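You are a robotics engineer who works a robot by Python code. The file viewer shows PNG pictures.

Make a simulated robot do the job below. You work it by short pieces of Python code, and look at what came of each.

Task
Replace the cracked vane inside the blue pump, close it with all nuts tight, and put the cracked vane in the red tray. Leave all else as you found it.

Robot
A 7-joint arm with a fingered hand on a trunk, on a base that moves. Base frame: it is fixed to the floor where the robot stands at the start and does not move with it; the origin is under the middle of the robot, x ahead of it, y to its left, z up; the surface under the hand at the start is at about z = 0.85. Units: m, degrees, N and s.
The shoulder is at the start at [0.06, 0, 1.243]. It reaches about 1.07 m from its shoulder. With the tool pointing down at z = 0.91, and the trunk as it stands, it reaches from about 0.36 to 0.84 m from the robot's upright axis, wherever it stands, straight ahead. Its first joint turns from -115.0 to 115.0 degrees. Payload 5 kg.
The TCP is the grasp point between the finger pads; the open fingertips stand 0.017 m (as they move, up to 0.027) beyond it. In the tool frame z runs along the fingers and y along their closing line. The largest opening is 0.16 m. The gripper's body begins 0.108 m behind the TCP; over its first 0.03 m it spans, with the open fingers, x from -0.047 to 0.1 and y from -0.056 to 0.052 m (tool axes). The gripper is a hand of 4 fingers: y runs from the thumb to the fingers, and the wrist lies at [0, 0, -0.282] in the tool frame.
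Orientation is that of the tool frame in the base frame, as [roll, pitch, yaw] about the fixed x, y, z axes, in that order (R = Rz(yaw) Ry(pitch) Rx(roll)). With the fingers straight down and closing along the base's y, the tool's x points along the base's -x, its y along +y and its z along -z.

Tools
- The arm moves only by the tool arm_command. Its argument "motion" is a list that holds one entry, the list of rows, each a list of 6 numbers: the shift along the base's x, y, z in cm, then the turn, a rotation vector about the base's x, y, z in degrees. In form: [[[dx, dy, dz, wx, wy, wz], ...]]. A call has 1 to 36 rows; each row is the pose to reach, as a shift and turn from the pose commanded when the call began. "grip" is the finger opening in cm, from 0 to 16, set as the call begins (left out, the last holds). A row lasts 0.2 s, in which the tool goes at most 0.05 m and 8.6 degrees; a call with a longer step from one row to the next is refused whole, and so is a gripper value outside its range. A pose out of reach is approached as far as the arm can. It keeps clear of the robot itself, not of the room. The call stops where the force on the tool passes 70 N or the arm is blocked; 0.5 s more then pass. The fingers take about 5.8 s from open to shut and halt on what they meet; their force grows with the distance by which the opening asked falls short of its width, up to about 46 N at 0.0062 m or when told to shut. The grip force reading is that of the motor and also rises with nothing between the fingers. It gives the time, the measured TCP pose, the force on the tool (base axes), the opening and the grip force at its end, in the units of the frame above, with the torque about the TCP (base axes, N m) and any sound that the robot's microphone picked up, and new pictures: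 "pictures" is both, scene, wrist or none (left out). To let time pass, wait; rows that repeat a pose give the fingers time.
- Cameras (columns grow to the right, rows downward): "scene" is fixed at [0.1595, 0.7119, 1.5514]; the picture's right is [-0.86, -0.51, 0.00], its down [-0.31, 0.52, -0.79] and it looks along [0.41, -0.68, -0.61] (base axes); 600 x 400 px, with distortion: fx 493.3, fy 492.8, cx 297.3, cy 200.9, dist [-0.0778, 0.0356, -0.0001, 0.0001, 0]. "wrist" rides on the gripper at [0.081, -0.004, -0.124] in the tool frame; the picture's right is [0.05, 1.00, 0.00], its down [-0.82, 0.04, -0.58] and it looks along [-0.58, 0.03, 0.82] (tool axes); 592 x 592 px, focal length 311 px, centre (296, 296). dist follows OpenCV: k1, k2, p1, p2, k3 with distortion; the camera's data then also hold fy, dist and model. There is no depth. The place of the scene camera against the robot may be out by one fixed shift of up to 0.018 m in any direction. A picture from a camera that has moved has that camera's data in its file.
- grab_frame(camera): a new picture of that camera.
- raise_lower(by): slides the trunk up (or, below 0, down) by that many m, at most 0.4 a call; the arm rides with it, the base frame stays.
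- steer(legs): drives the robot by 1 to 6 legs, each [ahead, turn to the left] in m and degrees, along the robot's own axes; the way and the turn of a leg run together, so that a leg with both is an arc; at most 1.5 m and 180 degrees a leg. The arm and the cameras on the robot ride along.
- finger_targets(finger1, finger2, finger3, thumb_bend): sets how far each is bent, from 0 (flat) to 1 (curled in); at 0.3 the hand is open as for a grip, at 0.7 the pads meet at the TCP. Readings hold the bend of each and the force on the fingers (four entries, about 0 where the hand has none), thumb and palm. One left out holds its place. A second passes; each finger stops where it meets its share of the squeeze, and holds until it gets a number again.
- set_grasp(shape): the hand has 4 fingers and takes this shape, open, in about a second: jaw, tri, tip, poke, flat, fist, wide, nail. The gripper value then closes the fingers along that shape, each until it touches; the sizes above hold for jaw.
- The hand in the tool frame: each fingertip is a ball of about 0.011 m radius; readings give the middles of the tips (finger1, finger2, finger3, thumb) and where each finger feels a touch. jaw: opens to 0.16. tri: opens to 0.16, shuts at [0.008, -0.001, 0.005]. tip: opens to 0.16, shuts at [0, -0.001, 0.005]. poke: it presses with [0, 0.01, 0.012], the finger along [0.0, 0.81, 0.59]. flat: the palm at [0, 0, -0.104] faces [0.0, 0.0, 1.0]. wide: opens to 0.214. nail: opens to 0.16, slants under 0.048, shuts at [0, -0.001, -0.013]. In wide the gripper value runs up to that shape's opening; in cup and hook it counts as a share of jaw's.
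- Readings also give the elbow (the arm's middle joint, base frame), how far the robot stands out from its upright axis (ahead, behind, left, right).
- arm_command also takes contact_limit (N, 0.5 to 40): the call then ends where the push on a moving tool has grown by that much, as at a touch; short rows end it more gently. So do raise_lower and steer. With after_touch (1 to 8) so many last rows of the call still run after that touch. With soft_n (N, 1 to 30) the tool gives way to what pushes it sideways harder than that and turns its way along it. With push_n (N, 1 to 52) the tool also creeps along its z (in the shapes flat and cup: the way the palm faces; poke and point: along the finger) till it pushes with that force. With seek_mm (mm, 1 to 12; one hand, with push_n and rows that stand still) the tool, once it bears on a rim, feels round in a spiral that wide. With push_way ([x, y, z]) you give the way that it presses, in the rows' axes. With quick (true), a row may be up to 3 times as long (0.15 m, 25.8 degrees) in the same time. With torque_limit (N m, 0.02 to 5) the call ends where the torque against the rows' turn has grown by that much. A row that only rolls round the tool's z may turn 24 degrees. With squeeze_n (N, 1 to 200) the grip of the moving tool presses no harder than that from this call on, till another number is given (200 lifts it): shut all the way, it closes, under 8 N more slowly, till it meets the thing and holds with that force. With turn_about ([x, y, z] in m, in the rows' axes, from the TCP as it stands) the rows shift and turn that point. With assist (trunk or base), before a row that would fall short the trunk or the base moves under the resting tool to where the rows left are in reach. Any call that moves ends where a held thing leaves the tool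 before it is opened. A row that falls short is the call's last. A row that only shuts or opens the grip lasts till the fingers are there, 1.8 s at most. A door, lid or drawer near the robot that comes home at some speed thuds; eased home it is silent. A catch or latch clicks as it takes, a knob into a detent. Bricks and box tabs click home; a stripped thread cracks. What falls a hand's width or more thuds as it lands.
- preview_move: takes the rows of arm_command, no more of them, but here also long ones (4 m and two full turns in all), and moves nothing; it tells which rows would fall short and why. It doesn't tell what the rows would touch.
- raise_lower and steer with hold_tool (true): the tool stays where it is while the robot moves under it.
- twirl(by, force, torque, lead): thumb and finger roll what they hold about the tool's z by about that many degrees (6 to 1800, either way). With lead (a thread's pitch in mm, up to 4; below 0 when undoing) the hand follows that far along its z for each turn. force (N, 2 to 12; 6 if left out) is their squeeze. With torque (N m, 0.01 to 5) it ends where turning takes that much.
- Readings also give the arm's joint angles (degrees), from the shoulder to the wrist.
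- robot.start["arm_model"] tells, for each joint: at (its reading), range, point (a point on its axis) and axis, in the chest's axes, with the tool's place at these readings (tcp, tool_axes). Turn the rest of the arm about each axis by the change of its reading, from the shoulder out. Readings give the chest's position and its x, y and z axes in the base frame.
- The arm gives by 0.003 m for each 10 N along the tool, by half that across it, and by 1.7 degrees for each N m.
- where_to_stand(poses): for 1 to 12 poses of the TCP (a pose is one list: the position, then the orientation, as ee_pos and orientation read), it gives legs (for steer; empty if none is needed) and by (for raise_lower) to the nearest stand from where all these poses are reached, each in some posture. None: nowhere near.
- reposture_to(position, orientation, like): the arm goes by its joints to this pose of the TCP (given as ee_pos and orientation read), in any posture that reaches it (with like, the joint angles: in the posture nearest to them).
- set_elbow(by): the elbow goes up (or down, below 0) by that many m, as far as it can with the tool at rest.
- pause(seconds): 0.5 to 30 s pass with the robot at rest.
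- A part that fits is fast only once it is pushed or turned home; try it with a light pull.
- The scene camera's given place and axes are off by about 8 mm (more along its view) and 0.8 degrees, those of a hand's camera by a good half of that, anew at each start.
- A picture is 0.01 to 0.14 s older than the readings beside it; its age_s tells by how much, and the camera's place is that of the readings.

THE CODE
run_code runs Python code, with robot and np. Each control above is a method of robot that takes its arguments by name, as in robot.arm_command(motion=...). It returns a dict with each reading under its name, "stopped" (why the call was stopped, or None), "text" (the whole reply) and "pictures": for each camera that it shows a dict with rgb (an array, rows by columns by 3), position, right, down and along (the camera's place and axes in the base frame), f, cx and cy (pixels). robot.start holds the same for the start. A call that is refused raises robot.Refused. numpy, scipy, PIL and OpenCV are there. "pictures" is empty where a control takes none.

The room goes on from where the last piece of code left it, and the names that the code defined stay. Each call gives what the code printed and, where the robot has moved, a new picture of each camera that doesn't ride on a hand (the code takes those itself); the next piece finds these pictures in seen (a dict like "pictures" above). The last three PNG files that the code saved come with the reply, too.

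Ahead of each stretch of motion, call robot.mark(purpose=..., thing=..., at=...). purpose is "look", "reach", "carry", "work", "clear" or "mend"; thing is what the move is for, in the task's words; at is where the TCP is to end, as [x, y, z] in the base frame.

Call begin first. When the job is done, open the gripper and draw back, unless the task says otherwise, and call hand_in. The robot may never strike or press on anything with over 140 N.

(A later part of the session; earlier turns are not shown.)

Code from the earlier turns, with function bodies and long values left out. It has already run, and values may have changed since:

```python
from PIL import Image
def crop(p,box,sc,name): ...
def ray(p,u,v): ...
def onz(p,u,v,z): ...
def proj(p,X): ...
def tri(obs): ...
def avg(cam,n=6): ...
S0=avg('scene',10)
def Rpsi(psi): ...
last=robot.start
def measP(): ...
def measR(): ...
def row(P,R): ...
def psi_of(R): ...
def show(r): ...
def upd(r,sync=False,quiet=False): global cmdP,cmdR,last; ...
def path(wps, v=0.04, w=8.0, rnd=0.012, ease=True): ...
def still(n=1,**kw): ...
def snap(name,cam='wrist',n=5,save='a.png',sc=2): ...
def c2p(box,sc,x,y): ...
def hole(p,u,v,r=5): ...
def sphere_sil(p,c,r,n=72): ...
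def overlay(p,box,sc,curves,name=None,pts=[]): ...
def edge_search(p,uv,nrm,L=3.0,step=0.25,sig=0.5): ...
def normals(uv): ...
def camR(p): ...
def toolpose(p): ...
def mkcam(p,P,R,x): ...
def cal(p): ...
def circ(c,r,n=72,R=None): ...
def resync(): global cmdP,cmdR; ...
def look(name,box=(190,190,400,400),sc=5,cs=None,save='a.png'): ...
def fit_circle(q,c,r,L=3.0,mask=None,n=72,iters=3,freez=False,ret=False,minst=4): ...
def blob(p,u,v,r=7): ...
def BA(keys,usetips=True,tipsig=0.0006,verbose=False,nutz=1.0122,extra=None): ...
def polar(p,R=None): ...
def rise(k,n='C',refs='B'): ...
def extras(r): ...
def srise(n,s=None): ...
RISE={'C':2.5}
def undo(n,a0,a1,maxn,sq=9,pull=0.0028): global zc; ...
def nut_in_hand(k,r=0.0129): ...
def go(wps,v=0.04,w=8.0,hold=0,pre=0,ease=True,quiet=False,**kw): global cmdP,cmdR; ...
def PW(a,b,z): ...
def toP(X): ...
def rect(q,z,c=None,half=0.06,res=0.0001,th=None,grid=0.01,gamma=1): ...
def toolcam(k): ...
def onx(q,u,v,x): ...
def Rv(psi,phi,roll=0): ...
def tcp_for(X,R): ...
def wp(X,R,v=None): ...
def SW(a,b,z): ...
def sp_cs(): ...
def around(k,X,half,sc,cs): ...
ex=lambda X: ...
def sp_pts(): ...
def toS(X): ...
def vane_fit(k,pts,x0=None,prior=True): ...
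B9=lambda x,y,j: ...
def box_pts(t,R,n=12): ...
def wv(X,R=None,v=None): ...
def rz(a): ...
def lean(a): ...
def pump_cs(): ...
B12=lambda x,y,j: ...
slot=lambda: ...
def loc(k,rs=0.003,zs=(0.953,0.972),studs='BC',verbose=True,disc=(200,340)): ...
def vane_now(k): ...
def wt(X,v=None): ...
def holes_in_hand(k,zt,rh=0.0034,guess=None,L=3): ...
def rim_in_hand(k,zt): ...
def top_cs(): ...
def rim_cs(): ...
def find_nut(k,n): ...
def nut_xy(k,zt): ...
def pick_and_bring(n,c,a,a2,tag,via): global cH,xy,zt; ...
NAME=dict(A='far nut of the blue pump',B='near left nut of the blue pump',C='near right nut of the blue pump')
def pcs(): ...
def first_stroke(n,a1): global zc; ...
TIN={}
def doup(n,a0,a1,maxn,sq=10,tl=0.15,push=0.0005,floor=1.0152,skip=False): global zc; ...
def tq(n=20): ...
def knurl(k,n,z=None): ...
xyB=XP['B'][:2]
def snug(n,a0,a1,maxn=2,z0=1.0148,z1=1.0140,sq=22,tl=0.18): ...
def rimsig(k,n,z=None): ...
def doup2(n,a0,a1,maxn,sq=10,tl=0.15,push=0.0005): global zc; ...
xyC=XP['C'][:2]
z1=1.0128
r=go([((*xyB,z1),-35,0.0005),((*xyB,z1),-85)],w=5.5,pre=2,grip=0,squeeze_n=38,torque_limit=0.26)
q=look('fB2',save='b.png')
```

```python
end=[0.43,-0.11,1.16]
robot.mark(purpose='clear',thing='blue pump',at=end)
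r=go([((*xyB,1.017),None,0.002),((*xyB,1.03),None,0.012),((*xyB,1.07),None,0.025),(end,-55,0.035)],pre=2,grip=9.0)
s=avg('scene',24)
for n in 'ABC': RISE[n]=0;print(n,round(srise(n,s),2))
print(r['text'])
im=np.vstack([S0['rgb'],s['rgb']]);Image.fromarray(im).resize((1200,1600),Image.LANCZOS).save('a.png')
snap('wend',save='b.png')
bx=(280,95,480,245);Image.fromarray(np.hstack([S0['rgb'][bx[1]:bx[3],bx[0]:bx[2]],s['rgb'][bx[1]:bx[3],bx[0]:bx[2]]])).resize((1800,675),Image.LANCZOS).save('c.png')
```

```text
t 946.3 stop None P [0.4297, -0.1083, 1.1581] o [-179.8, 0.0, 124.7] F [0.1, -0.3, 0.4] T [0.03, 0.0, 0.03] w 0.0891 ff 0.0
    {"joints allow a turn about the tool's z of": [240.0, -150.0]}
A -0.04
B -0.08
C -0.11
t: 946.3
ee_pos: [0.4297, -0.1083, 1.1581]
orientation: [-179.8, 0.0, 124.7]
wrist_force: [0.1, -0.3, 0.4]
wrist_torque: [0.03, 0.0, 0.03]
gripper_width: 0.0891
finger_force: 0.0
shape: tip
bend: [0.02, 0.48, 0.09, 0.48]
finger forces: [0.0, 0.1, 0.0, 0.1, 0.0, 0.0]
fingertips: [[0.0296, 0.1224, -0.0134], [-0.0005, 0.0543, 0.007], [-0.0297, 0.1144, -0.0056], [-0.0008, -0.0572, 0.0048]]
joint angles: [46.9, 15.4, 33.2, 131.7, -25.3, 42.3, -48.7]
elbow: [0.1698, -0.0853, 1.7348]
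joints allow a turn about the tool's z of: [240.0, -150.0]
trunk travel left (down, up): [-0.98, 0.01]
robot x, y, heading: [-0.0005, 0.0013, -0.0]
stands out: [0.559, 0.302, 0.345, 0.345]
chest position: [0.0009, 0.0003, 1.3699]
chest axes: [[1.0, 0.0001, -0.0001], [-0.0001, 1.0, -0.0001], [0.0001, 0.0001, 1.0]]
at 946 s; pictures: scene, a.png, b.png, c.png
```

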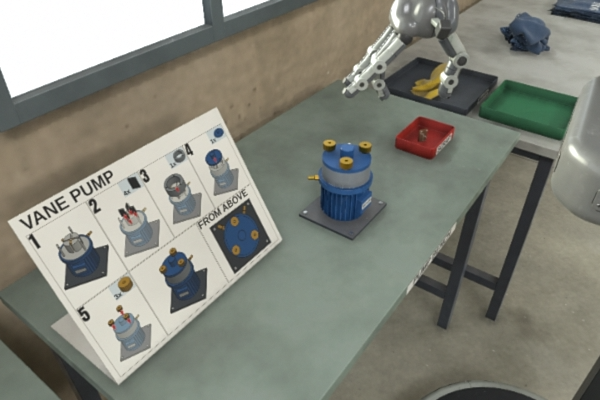

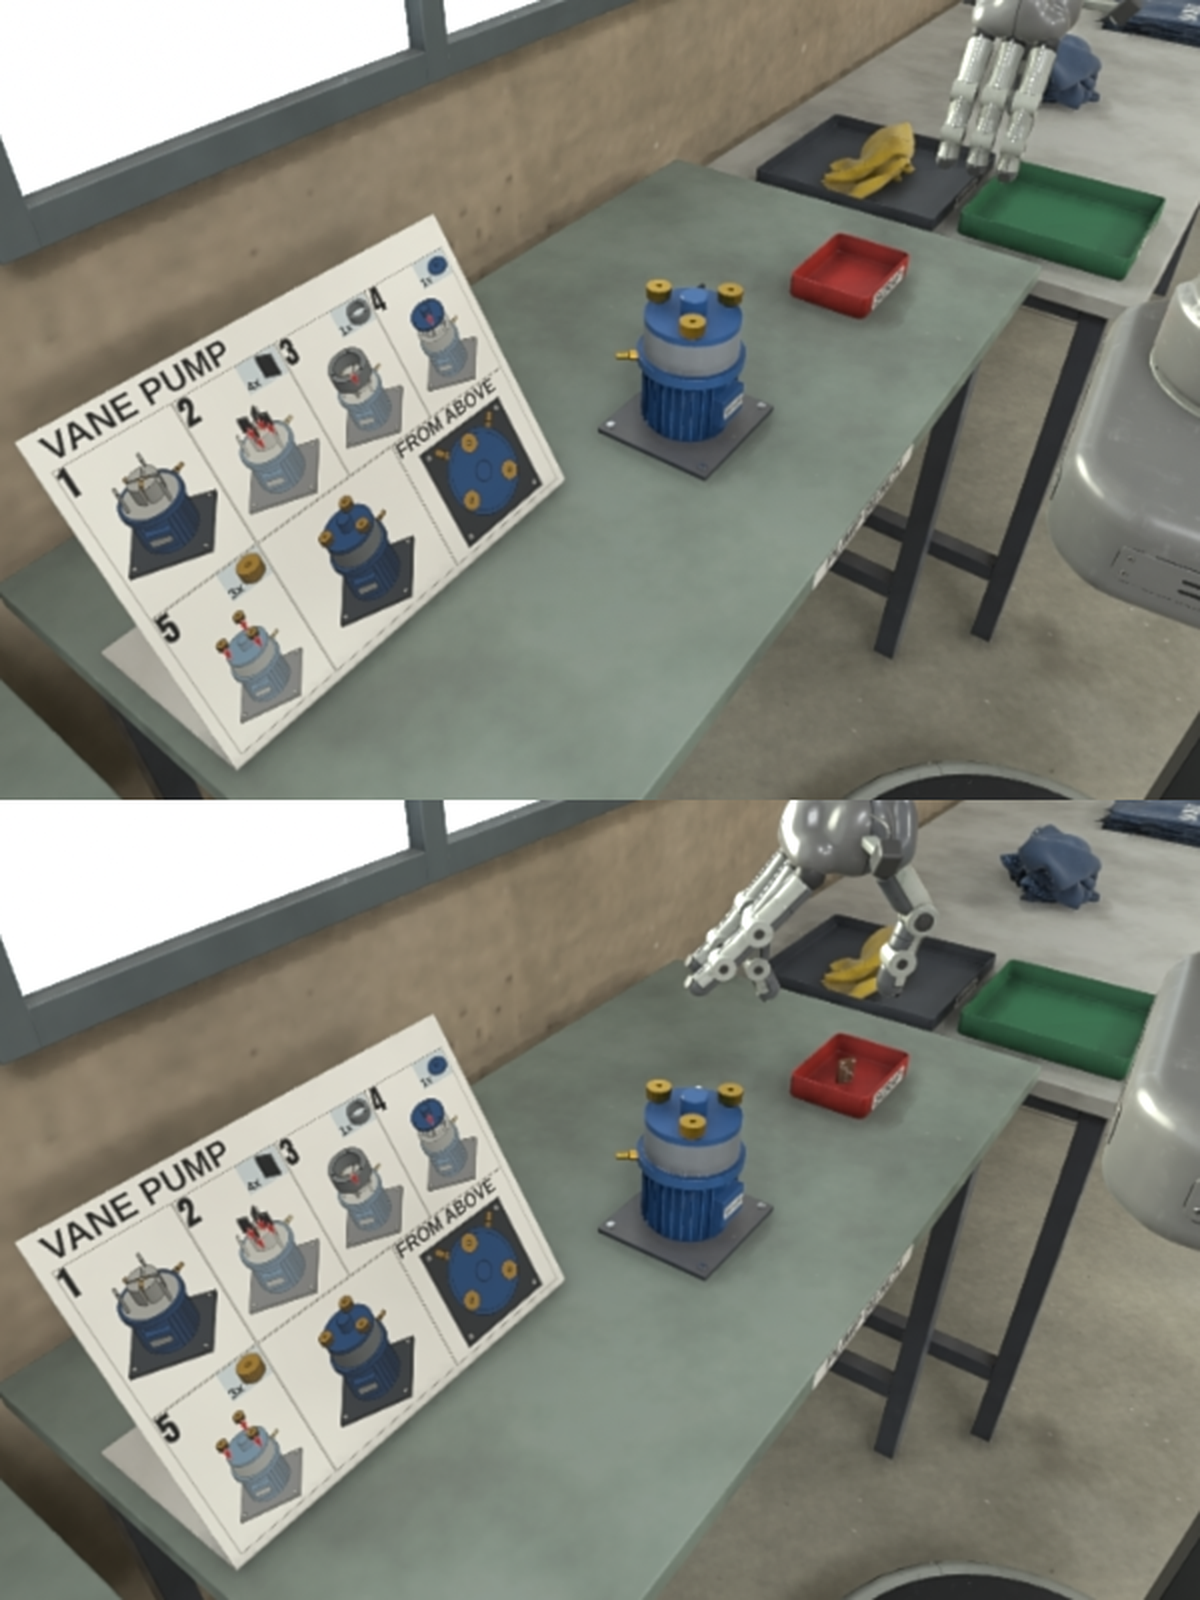

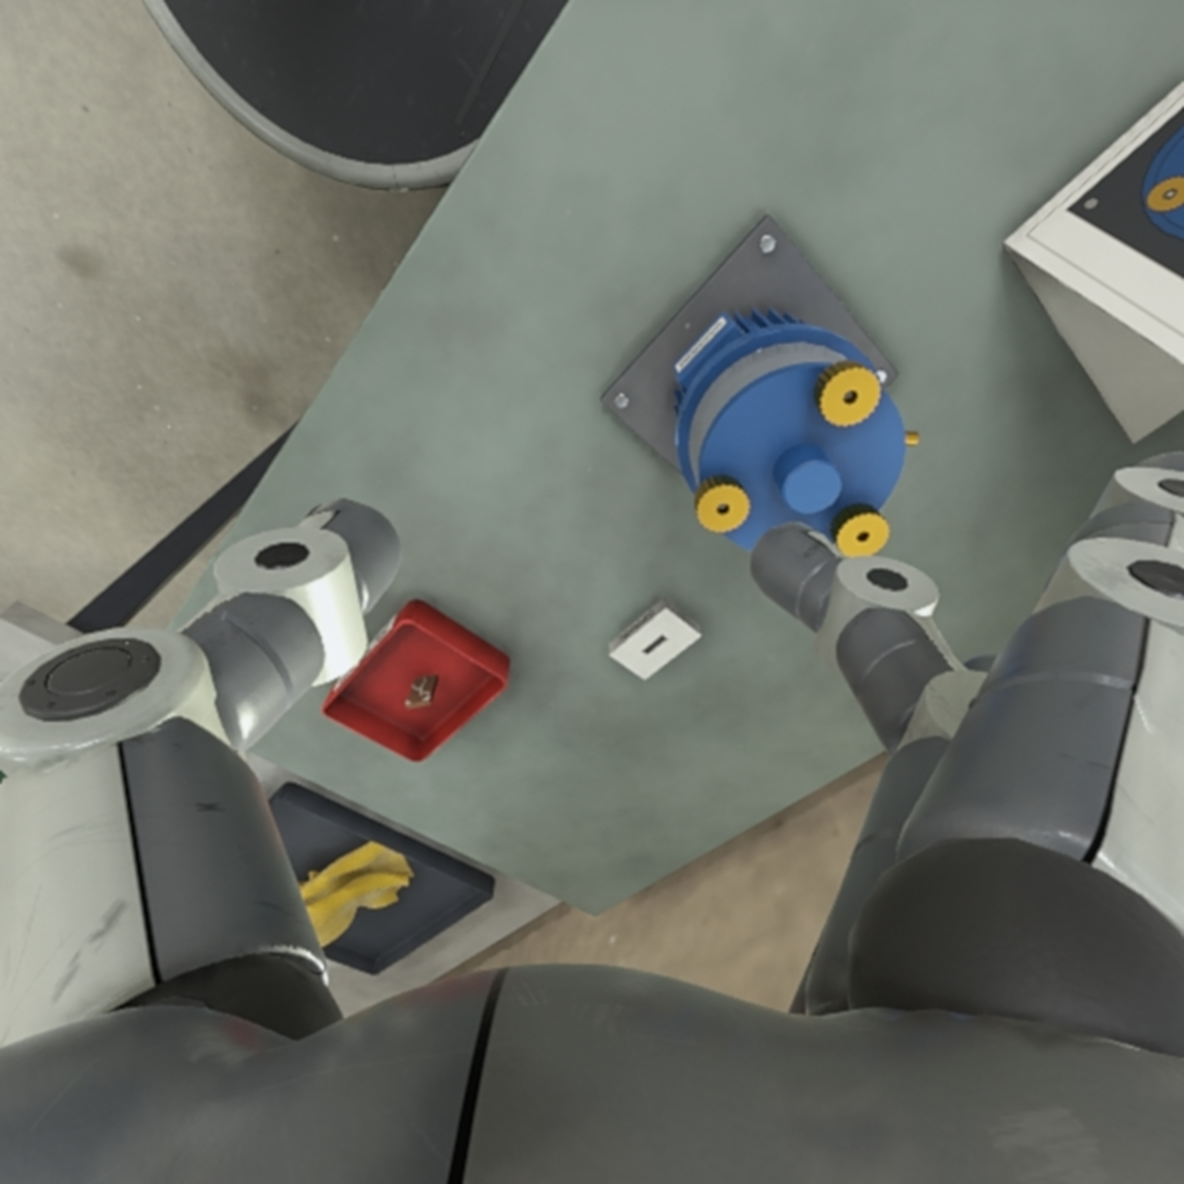

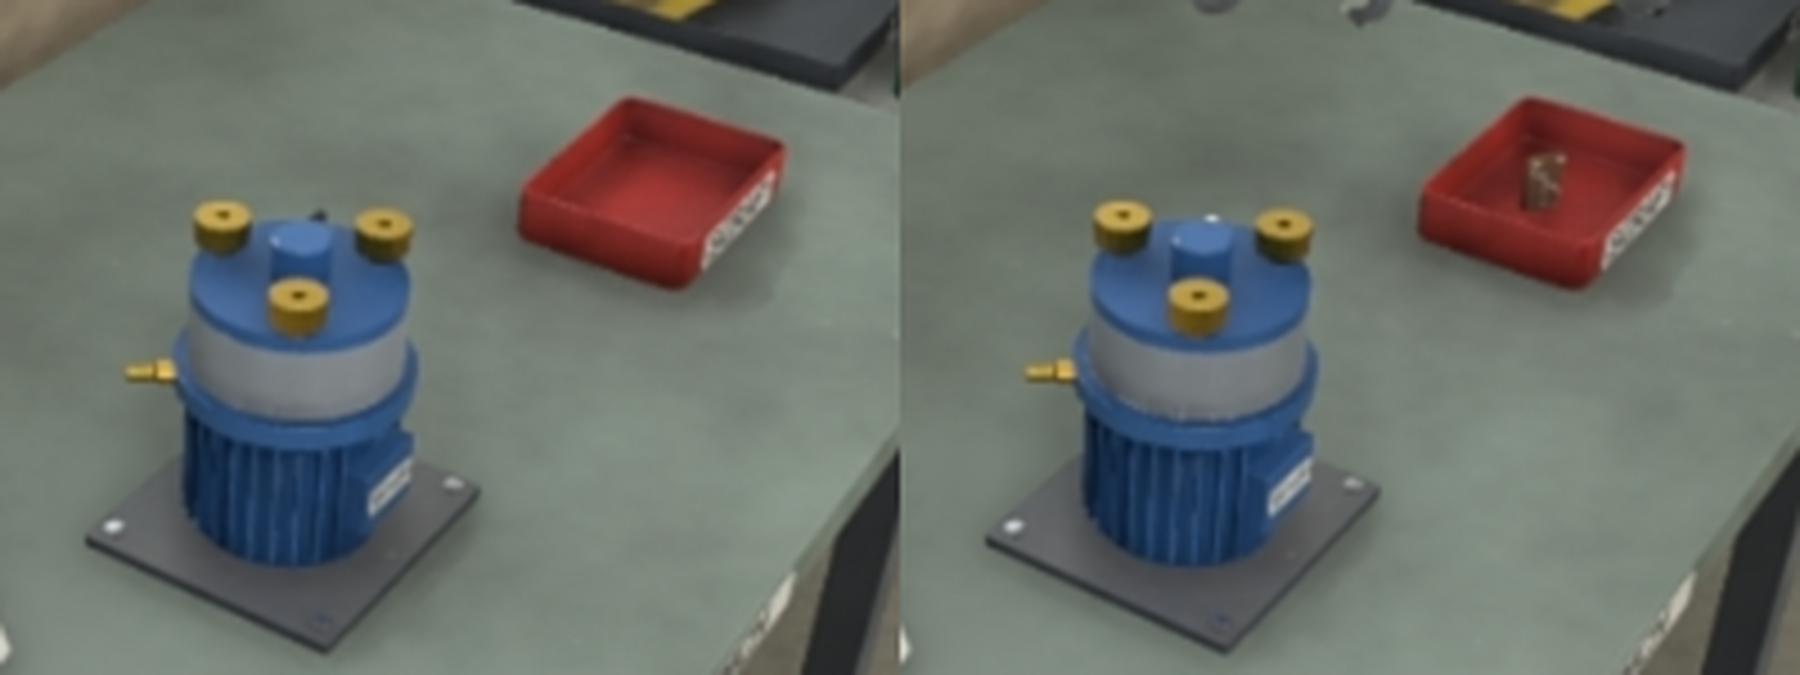

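Request:
hand_in()

```text
Handed in.
```

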